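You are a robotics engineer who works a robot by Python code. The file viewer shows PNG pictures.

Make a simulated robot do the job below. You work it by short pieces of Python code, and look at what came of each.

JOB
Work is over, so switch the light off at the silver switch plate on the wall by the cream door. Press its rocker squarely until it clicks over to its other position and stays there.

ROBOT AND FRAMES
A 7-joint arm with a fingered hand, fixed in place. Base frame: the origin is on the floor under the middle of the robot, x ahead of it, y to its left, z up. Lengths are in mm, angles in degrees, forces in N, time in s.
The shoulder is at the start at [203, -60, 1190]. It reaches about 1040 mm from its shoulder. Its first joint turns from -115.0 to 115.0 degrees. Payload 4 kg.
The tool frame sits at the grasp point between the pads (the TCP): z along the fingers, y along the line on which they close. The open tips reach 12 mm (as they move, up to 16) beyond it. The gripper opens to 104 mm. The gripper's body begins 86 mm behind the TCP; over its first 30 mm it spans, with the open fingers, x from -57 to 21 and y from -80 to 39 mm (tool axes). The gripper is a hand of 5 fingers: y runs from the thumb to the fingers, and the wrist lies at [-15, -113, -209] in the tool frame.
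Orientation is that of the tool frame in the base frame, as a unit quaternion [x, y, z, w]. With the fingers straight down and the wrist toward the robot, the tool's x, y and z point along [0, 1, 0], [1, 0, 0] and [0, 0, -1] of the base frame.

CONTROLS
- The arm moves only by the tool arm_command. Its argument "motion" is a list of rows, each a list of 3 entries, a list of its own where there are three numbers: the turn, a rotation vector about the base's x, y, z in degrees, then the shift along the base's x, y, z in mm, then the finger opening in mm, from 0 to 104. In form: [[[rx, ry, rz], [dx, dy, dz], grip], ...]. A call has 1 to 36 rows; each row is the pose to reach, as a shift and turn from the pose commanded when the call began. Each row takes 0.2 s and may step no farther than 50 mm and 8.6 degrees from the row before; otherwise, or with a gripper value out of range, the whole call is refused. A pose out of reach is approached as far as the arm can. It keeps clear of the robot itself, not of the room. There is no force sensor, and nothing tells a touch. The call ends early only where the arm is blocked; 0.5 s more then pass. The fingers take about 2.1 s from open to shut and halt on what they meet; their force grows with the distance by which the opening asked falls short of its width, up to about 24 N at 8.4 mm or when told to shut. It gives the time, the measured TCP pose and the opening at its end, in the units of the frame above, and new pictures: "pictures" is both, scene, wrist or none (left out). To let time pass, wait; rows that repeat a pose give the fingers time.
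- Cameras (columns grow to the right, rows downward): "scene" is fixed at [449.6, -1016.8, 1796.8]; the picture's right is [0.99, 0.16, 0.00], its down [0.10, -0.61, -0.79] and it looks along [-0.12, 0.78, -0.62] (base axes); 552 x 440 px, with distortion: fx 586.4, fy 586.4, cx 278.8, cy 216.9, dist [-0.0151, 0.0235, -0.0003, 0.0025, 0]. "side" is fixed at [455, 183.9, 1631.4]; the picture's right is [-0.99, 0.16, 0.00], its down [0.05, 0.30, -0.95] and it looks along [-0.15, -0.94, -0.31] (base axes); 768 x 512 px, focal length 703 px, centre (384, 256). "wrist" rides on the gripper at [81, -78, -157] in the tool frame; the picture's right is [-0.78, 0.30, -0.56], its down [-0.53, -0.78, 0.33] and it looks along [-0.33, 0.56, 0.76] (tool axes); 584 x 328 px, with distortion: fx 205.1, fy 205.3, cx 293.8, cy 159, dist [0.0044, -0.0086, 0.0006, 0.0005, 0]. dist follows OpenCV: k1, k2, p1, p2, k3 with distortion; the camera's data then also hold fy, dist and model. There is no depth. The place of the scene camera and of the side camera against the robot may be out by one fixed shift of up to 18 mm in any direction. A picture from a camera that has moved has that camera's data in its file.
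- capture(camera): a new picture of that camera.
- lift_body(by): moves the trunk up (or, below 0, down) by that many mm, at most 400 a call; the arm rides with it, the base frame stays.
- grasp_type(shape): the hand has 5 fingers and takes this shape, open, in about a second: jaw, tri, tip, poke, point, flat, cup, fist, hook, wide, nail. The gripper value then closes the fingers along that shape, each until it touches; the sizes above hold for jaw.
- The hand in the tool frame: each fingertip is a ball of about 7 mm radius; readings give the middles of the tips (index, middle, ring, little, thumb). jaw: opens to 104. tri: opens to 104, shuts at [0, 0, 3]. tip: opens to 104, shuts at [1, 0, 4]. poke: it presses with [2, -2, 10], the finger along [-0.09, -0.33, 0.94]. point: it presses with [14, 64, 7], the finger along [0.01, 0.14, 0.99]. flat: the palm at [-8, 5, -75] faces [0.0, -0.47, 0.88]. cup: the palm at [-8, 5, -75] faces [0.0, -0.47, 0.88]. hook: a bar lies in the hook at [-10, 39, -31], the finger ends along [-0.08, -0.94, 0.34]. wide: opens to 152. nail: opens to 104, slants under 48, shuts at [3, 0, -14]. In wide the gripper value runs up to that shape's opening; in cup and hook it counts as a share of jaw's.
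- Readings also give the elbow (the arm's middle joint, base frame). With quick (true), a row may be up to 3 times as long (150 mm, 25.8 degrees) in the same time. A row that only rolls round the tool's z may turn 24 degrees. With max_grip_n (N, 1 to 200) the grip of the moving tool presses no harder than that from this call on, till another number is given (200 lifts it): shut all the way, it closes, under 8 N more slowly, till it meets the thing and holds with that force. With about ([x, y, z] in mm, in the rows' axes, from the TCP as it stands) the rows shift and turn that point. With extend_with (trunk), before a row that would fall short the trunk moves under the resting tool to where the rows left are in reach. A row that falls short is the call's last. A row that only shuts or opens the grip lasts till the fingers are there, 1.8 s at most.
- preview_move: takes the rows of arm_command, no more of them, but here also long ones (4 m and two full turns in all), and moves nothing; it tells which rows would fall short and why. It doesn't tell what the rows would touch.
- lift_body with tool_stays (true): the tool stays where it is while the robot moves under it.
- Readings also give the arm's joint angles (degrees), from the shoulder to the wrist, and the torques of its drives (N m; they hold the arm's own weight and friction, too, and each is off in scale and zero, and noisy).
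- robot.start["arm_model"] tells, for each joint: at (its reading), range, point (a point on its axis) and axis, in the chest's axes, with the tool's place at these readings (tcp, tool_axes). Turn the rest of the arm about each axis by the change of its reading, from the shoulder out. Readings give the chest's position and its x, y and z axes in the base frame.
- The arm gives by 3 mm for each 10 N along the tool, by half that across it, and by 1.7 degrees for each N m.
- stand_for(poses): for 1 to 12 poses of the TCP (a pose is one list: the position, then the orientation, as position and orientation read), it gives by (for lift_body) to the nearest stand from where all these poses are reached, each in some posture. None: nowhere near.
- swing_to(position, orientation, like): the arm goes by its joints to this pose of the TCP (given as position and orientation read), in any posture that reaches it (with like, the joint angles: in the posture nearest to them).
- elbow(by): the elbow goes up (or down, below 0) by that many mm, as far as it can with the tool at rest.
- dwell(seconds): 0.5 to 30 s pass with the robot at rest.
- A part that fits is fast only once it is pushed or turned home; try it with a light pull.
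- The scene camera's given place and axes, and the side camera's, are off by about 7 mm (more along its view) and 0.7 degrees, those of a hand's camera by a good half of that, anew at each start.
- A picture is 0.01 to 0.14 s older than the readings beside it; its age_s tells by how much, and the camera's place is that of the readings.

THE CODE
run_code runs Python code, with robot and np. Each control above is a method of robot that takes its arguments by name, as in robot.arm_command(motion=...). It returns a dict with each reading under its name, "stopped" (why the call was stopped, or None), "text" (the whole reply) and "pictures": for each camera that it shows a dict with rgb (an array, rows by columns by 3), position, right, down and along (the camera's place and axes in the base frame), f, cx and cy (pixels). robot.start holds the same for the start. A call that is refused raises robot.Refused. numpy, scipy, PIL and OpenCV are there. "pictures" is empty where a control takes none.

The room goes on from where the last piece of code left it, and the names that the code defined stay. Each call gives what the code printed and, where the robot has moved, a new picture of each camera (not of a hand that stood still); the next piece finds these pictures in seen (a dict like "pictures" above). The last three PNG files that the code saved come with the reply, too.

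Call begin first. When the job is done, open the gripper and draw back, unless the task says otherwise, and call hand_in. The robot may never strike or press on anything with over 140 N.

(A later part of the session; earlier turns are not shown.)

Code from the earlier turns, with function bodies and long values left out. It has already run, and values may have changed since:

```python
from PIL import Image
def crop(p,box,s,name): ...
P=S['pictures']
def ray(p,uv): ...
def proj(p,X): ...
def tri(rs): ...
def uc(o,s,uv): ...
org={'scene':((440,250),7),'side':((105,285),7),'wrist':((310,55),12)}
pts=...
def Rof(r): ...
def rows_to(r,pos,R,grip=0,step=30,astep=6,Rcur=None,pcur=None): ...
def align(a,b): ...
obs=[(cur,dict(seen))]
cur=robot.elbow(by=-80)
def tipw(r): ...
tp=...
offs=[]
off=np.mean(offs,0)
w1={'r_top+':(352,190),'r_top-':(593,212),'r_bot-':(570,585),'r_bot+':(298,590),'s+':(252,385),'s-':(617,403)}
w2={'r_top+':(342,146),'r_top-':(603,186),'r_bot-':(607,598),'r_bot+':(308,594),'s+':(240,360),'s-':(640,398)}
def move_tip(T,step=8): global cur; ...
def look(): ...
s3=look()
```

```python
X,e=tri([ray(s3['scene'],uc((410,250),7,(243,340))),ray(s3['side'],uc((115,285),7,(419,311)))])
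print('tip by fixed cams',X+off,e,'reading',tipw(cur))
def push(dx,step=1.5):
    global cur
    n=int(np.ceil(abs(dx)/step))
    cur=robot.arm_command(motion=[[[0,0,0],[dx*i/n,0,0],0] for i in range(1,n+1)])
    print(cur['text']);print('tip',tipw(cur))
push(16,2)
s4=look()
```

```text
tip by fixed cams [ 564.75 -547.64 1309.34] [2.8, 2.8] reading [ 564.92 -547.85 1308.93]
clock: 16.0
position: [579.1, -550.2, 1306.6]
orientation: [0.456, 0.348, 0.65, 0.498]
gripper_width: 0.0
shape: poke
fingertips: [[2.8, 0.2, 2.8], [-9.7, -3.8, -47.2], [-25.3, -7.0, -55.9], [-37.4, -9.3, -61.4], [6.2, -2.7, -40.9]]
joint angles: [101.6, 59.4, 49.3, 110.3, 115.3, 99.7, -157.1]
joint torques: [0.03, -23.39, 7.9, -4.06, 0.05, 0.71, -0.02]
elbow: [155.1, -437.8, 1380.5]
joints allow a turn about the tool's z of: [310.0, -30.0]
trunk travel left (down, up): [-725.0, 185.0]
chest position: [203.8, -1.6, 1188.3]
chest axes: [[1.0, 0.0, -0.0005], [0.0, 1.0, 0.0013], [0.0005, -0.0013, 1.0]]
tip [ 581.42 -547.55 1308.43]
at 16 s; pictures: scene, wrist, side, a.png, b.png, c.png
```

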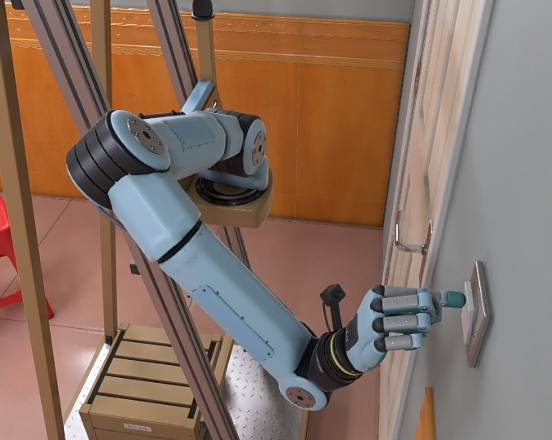

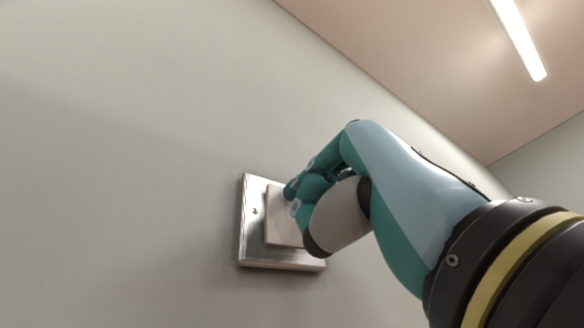

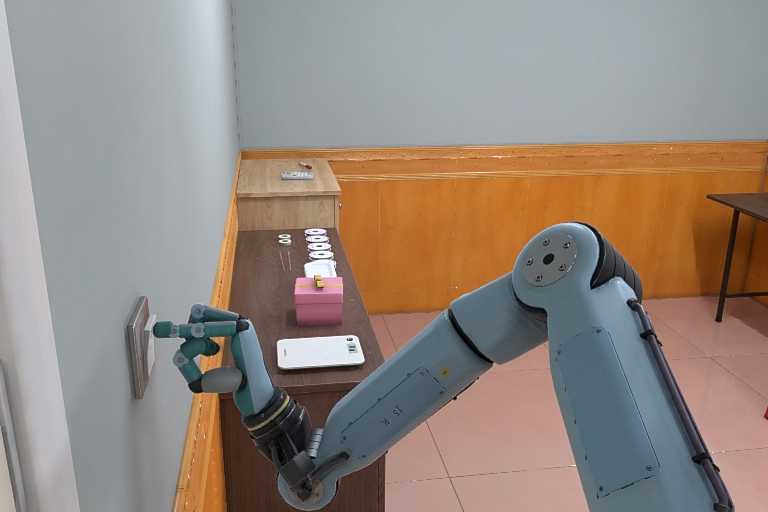

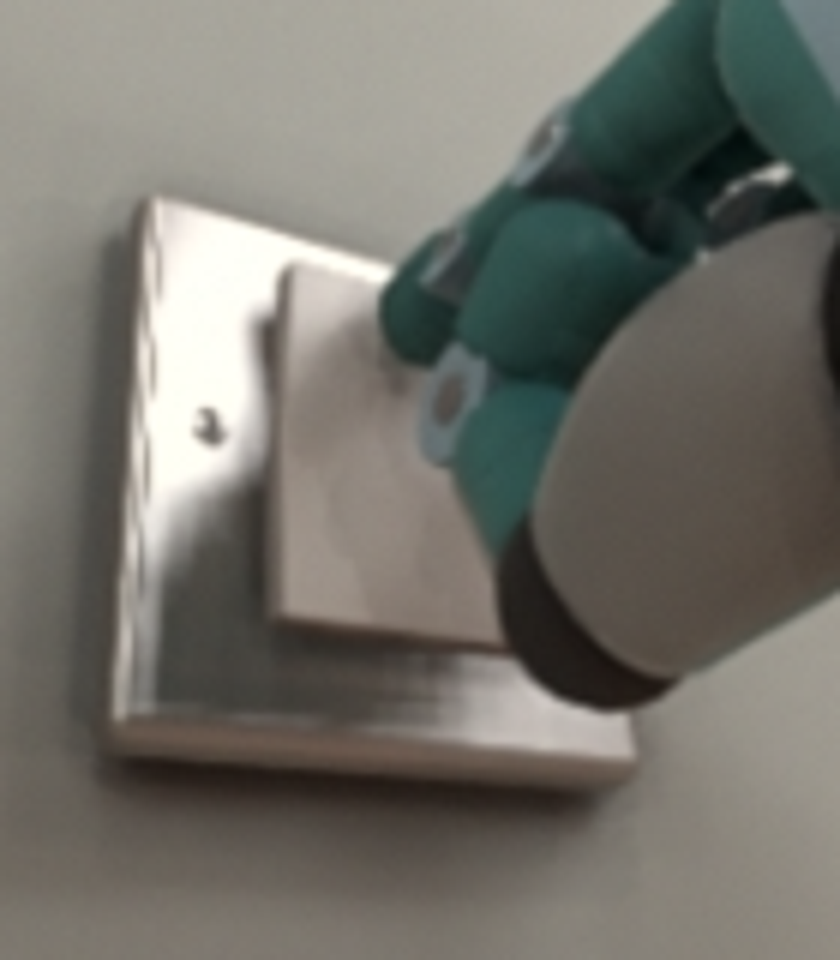

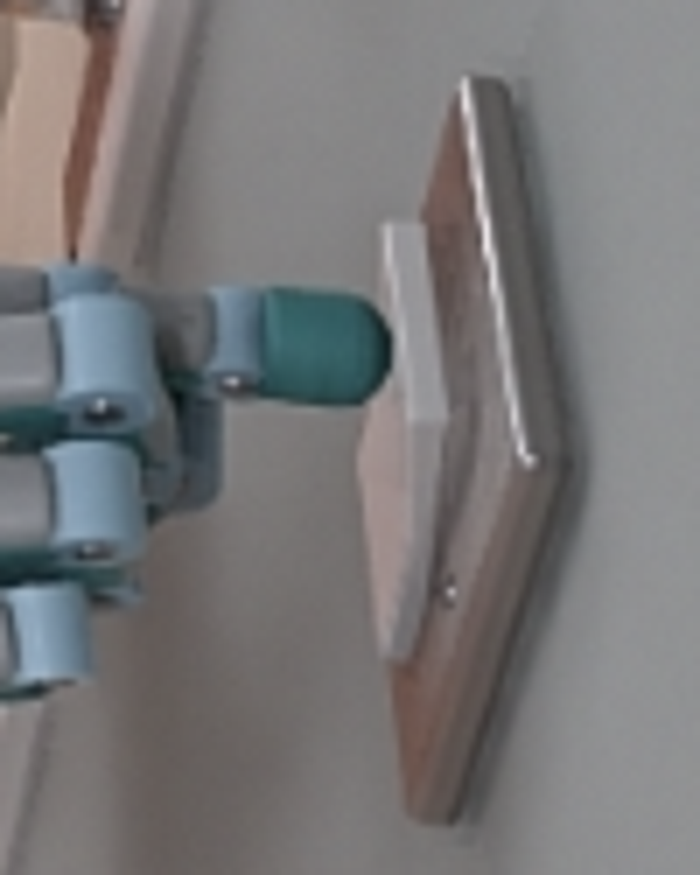

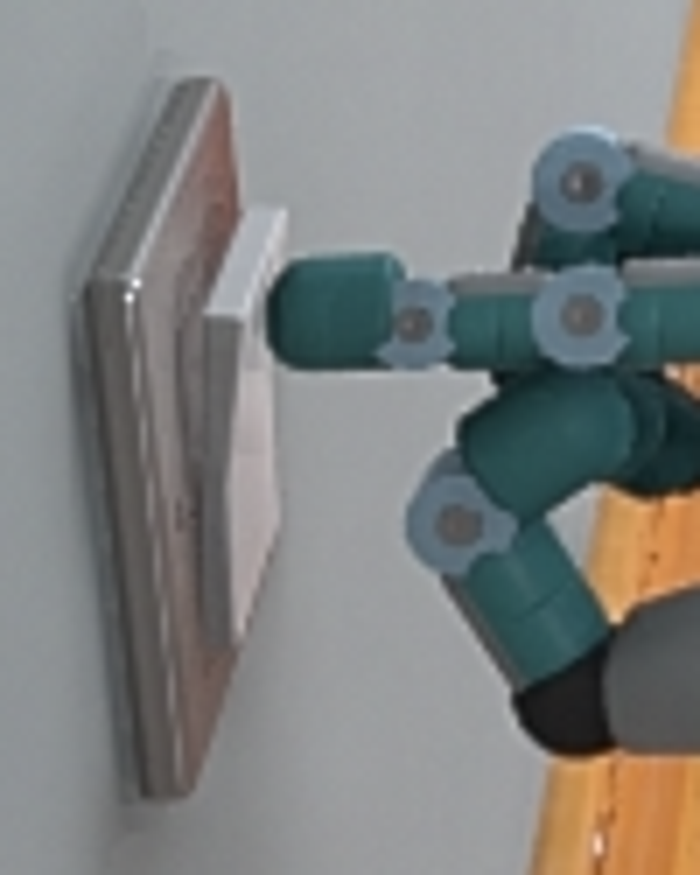

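```python
push(4,1)
s5=look()
```

```text
clock: 17.1
position: [583.1, -551.4, 1307.7]
orientation: [0.456, 0.349, 0.65, 0.498]
gripper_width: 0.0
shape: poke
fingertips: [[2.5, 0.5, 3.0], [-9.7, -3.8, -47.2], [-25.3, -7.0, -55.9], [-37.4, -9.3, -61.4], [6.2, -2.7, -40.9]]
joint angles: [101.2, 59.5, 49.4, 109.9, 115.6, 99.4, -157.2]
joint torques: [0.2, -23.38, 7.68, -4.68, 0.05, 0.66, -0.02]
elbow: [157.1, -439.4, 1381.1]
joints allow a turn about the tool's z of: [310.0, -30.0]
trunk travel left (down, up): [-725.0, 185.0]
chest position: [203.9, -1.6, 1188.3]
chest axes: [[1.0, 0.0, -0.0005], [0.0, 1.0, 0.0013], [0.0005, -0.0013, 1.0]]
tip [ 585.54 -549.12 1309.79]
at 17 s; pictures: scene, wrist, side, a.png, b.png, c.png
```

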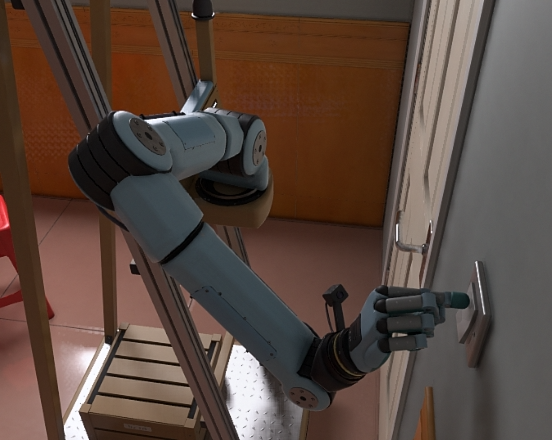

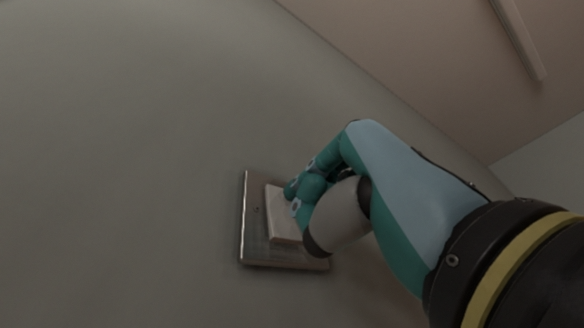

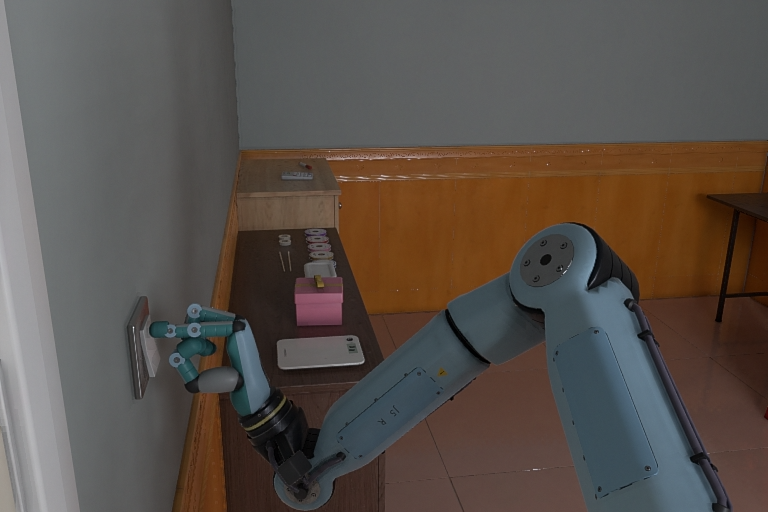

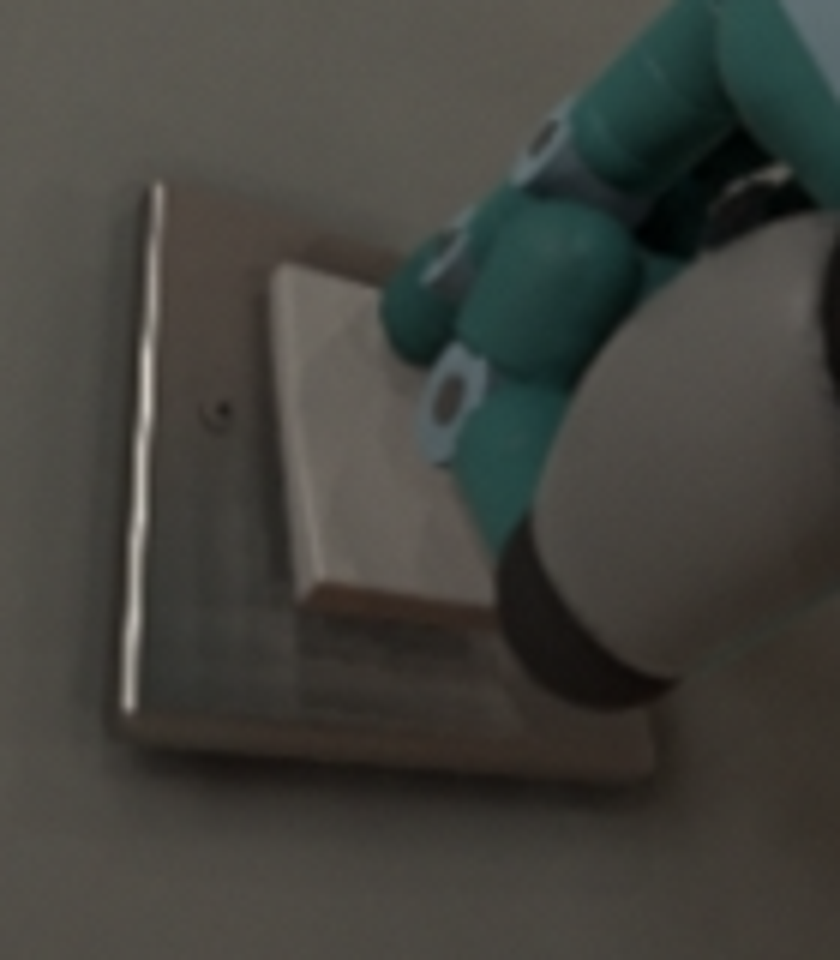

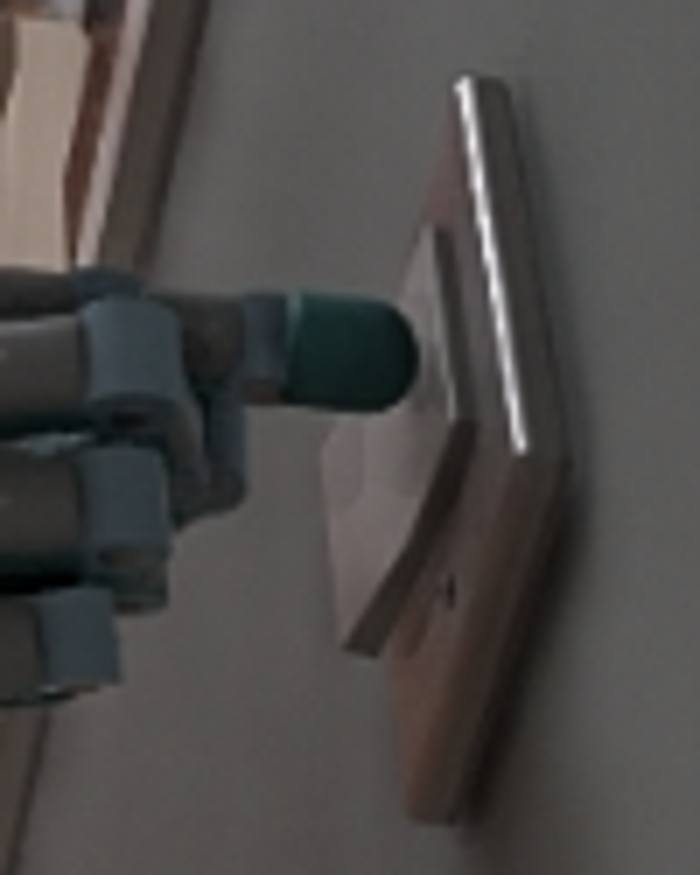

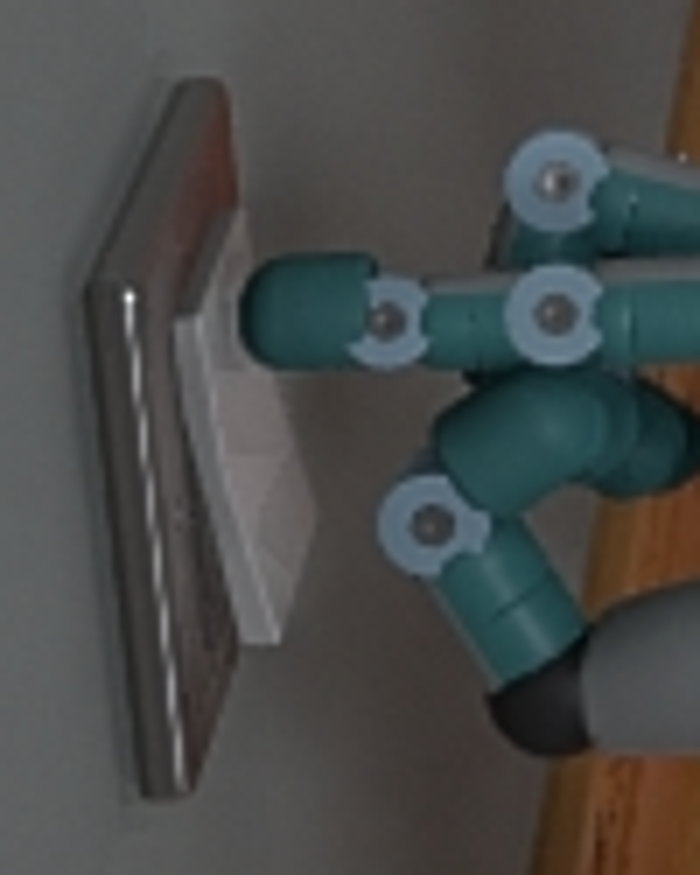

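```python
push(-15,3)
push(-115,15)
cur=robot.grasp_type(shape='jaw');print(cur['text'])
cur=robot.dwell(seconds=4)
s6={c:robot.capture(camera=c)['pictures'][c] for c in ['scene','side','wrist']}
a=np.hstack([P['side']['rgb'][285:410,105:185],s6['side']['rgb'][285:410,105:185]])
Image.fromarray(a).resize((960,750),Image.BICUBIC).save('a.png')
```

```text
clock: 18.4
position: [567.8, -549.8, 1307.6]
orientation: [0.457, 0.349, 0.649, 0.498]
gripper_width: 0.0
shape: poke
fingertips: [[2.5, 0.5, 3.0], [-9.7, -3.8, -47.2], [-25.3, -7.0, -55.9], [-37.4, -9.3, -61.4], [6.2, -2.7, -40.9]]
joint angles: [102.8, 58.9, 49.1, 111.2, 114.9, 100.2, -156.7]
joint torques: [0.82, -23.92, 7.62, -4.21, -0.06, 0.79, 0.07]
elbow: [151.8, -435.2, 1388.0]
joints allow a turn about the tool's z of: [310.0, -30.0]
trunk travel left (down, up): [-725.0, 185.0]
chest position: [203.8, -1.6, 1188.3]
chest axes: [[1.0, 0.0, -0.0005], [0.0, 1.0, 0.0013], [0.0005, -0.0013, 1.0]]
tip [ 570.24 -547.52 1309.68]
clock: 20.5
position: [452.4, -550.5, 1307.5]
orientation: [0.455, 0.351, 0.649, 0.499]
gripper_width: 0.0
shape: poke
fingertips: [[2.5, 0.5, 3.0], [-9.7, -3.8, -47.2], [-25.3, -7.0, -55.9], [-37.4, -9.3, -61.4], [6.2, -2.7, -40.9]]
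joint angles: [112.6, 53.1, 42.6, 117.2, 110.2, 108.2, -149.3]
joint torques: [0.56, -22.12, 6.36, -4.39, 0.04, 0.78, 0.07]
elbow: [92.5, -399.8, 1422.6]
joints allow a turn about the tool's z of: [300.0, -30.0]
trunk travel left (down, up): [-725.0, 185.0]
chest position: [203.7, -1.5, 1188.1]
chest axes: [[1.0, 0.0, -0.0004], [0.0, 1.0, 0.0012], [0.0004, -0.0012, 1.0]]
tip [ 454.84 -548.21 1309.57]
clock: 21.4
position: [452.6, -550.6, 1307.4]
orientation: [0.455, 0.35, 0.649, 0.5]
gripper_width: 92.9
shape: jaw
fingertips: [[3.6, 55.6, 4.3], [-10.8, 51.8, 3.9], [-27.2, 54.1, 1.4], [-43.2, 47.0, -14.0], [0.4, -55.4, 2.6]]
joint angles: [112.5, 53.2, 42.7, 117.2, 110.2, 108.2, -149.3]
joint torques: [0.69, -22.25, 6.42, -4.27, 0.15, 0.79, -0.02]
elbow: [92.5, -399.8, 1422.6]
trunk travel left (down, up): [-725.0, 185.0]
chest position: [203.7, -1.6, 1188.1]
chest axes: [[1.0, 0.0, -0.0004], [0.0, 1.0, 0.0012], [0.0004, -0.0012, 1.0]]
at 25 s; pictures: scene, wrist, side, a.png
```

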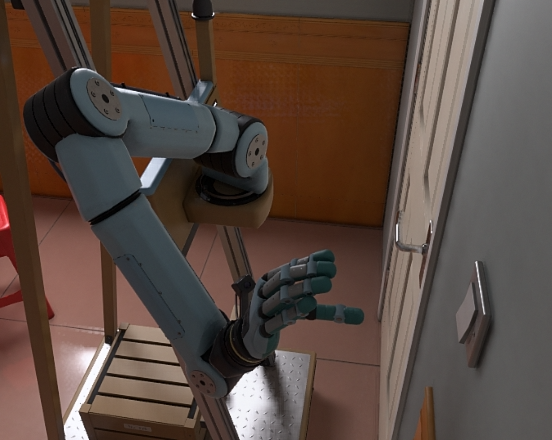

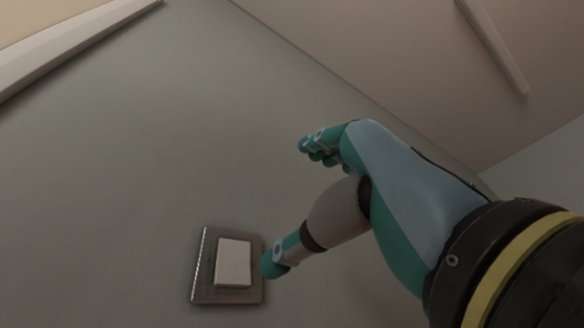

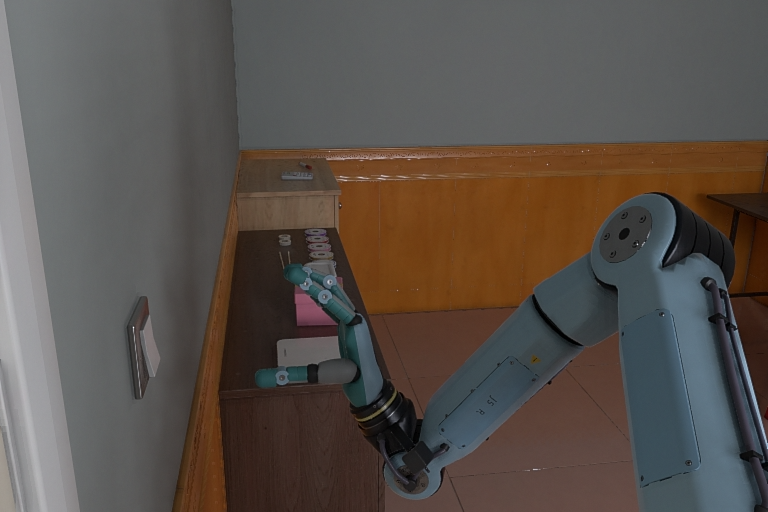

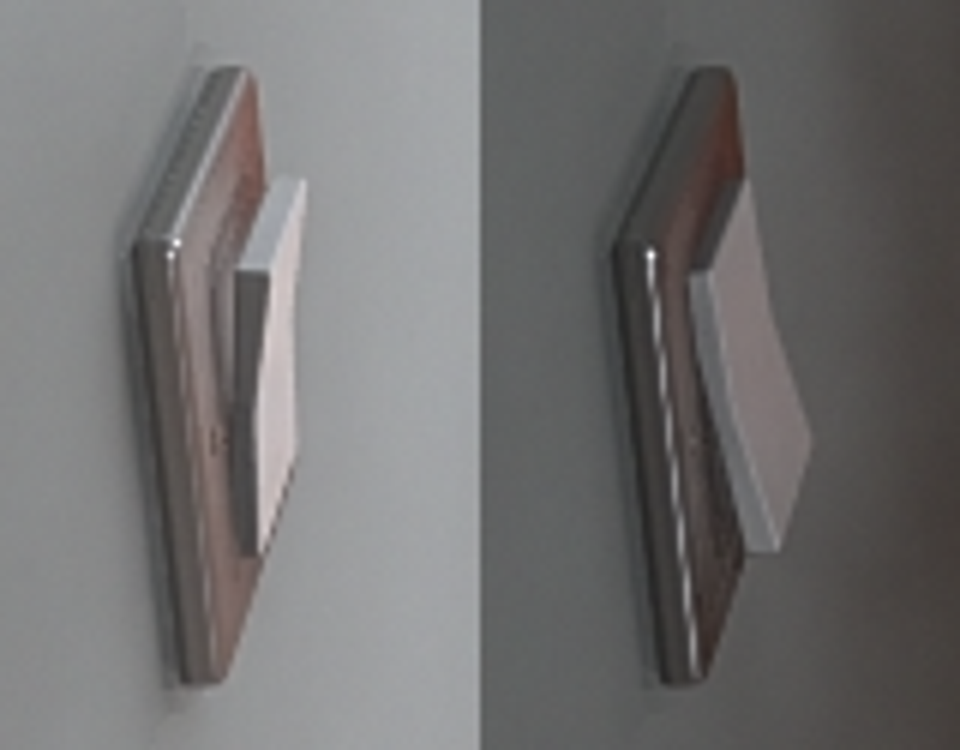

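Request:
hand_in()

```text
Handed in.
```

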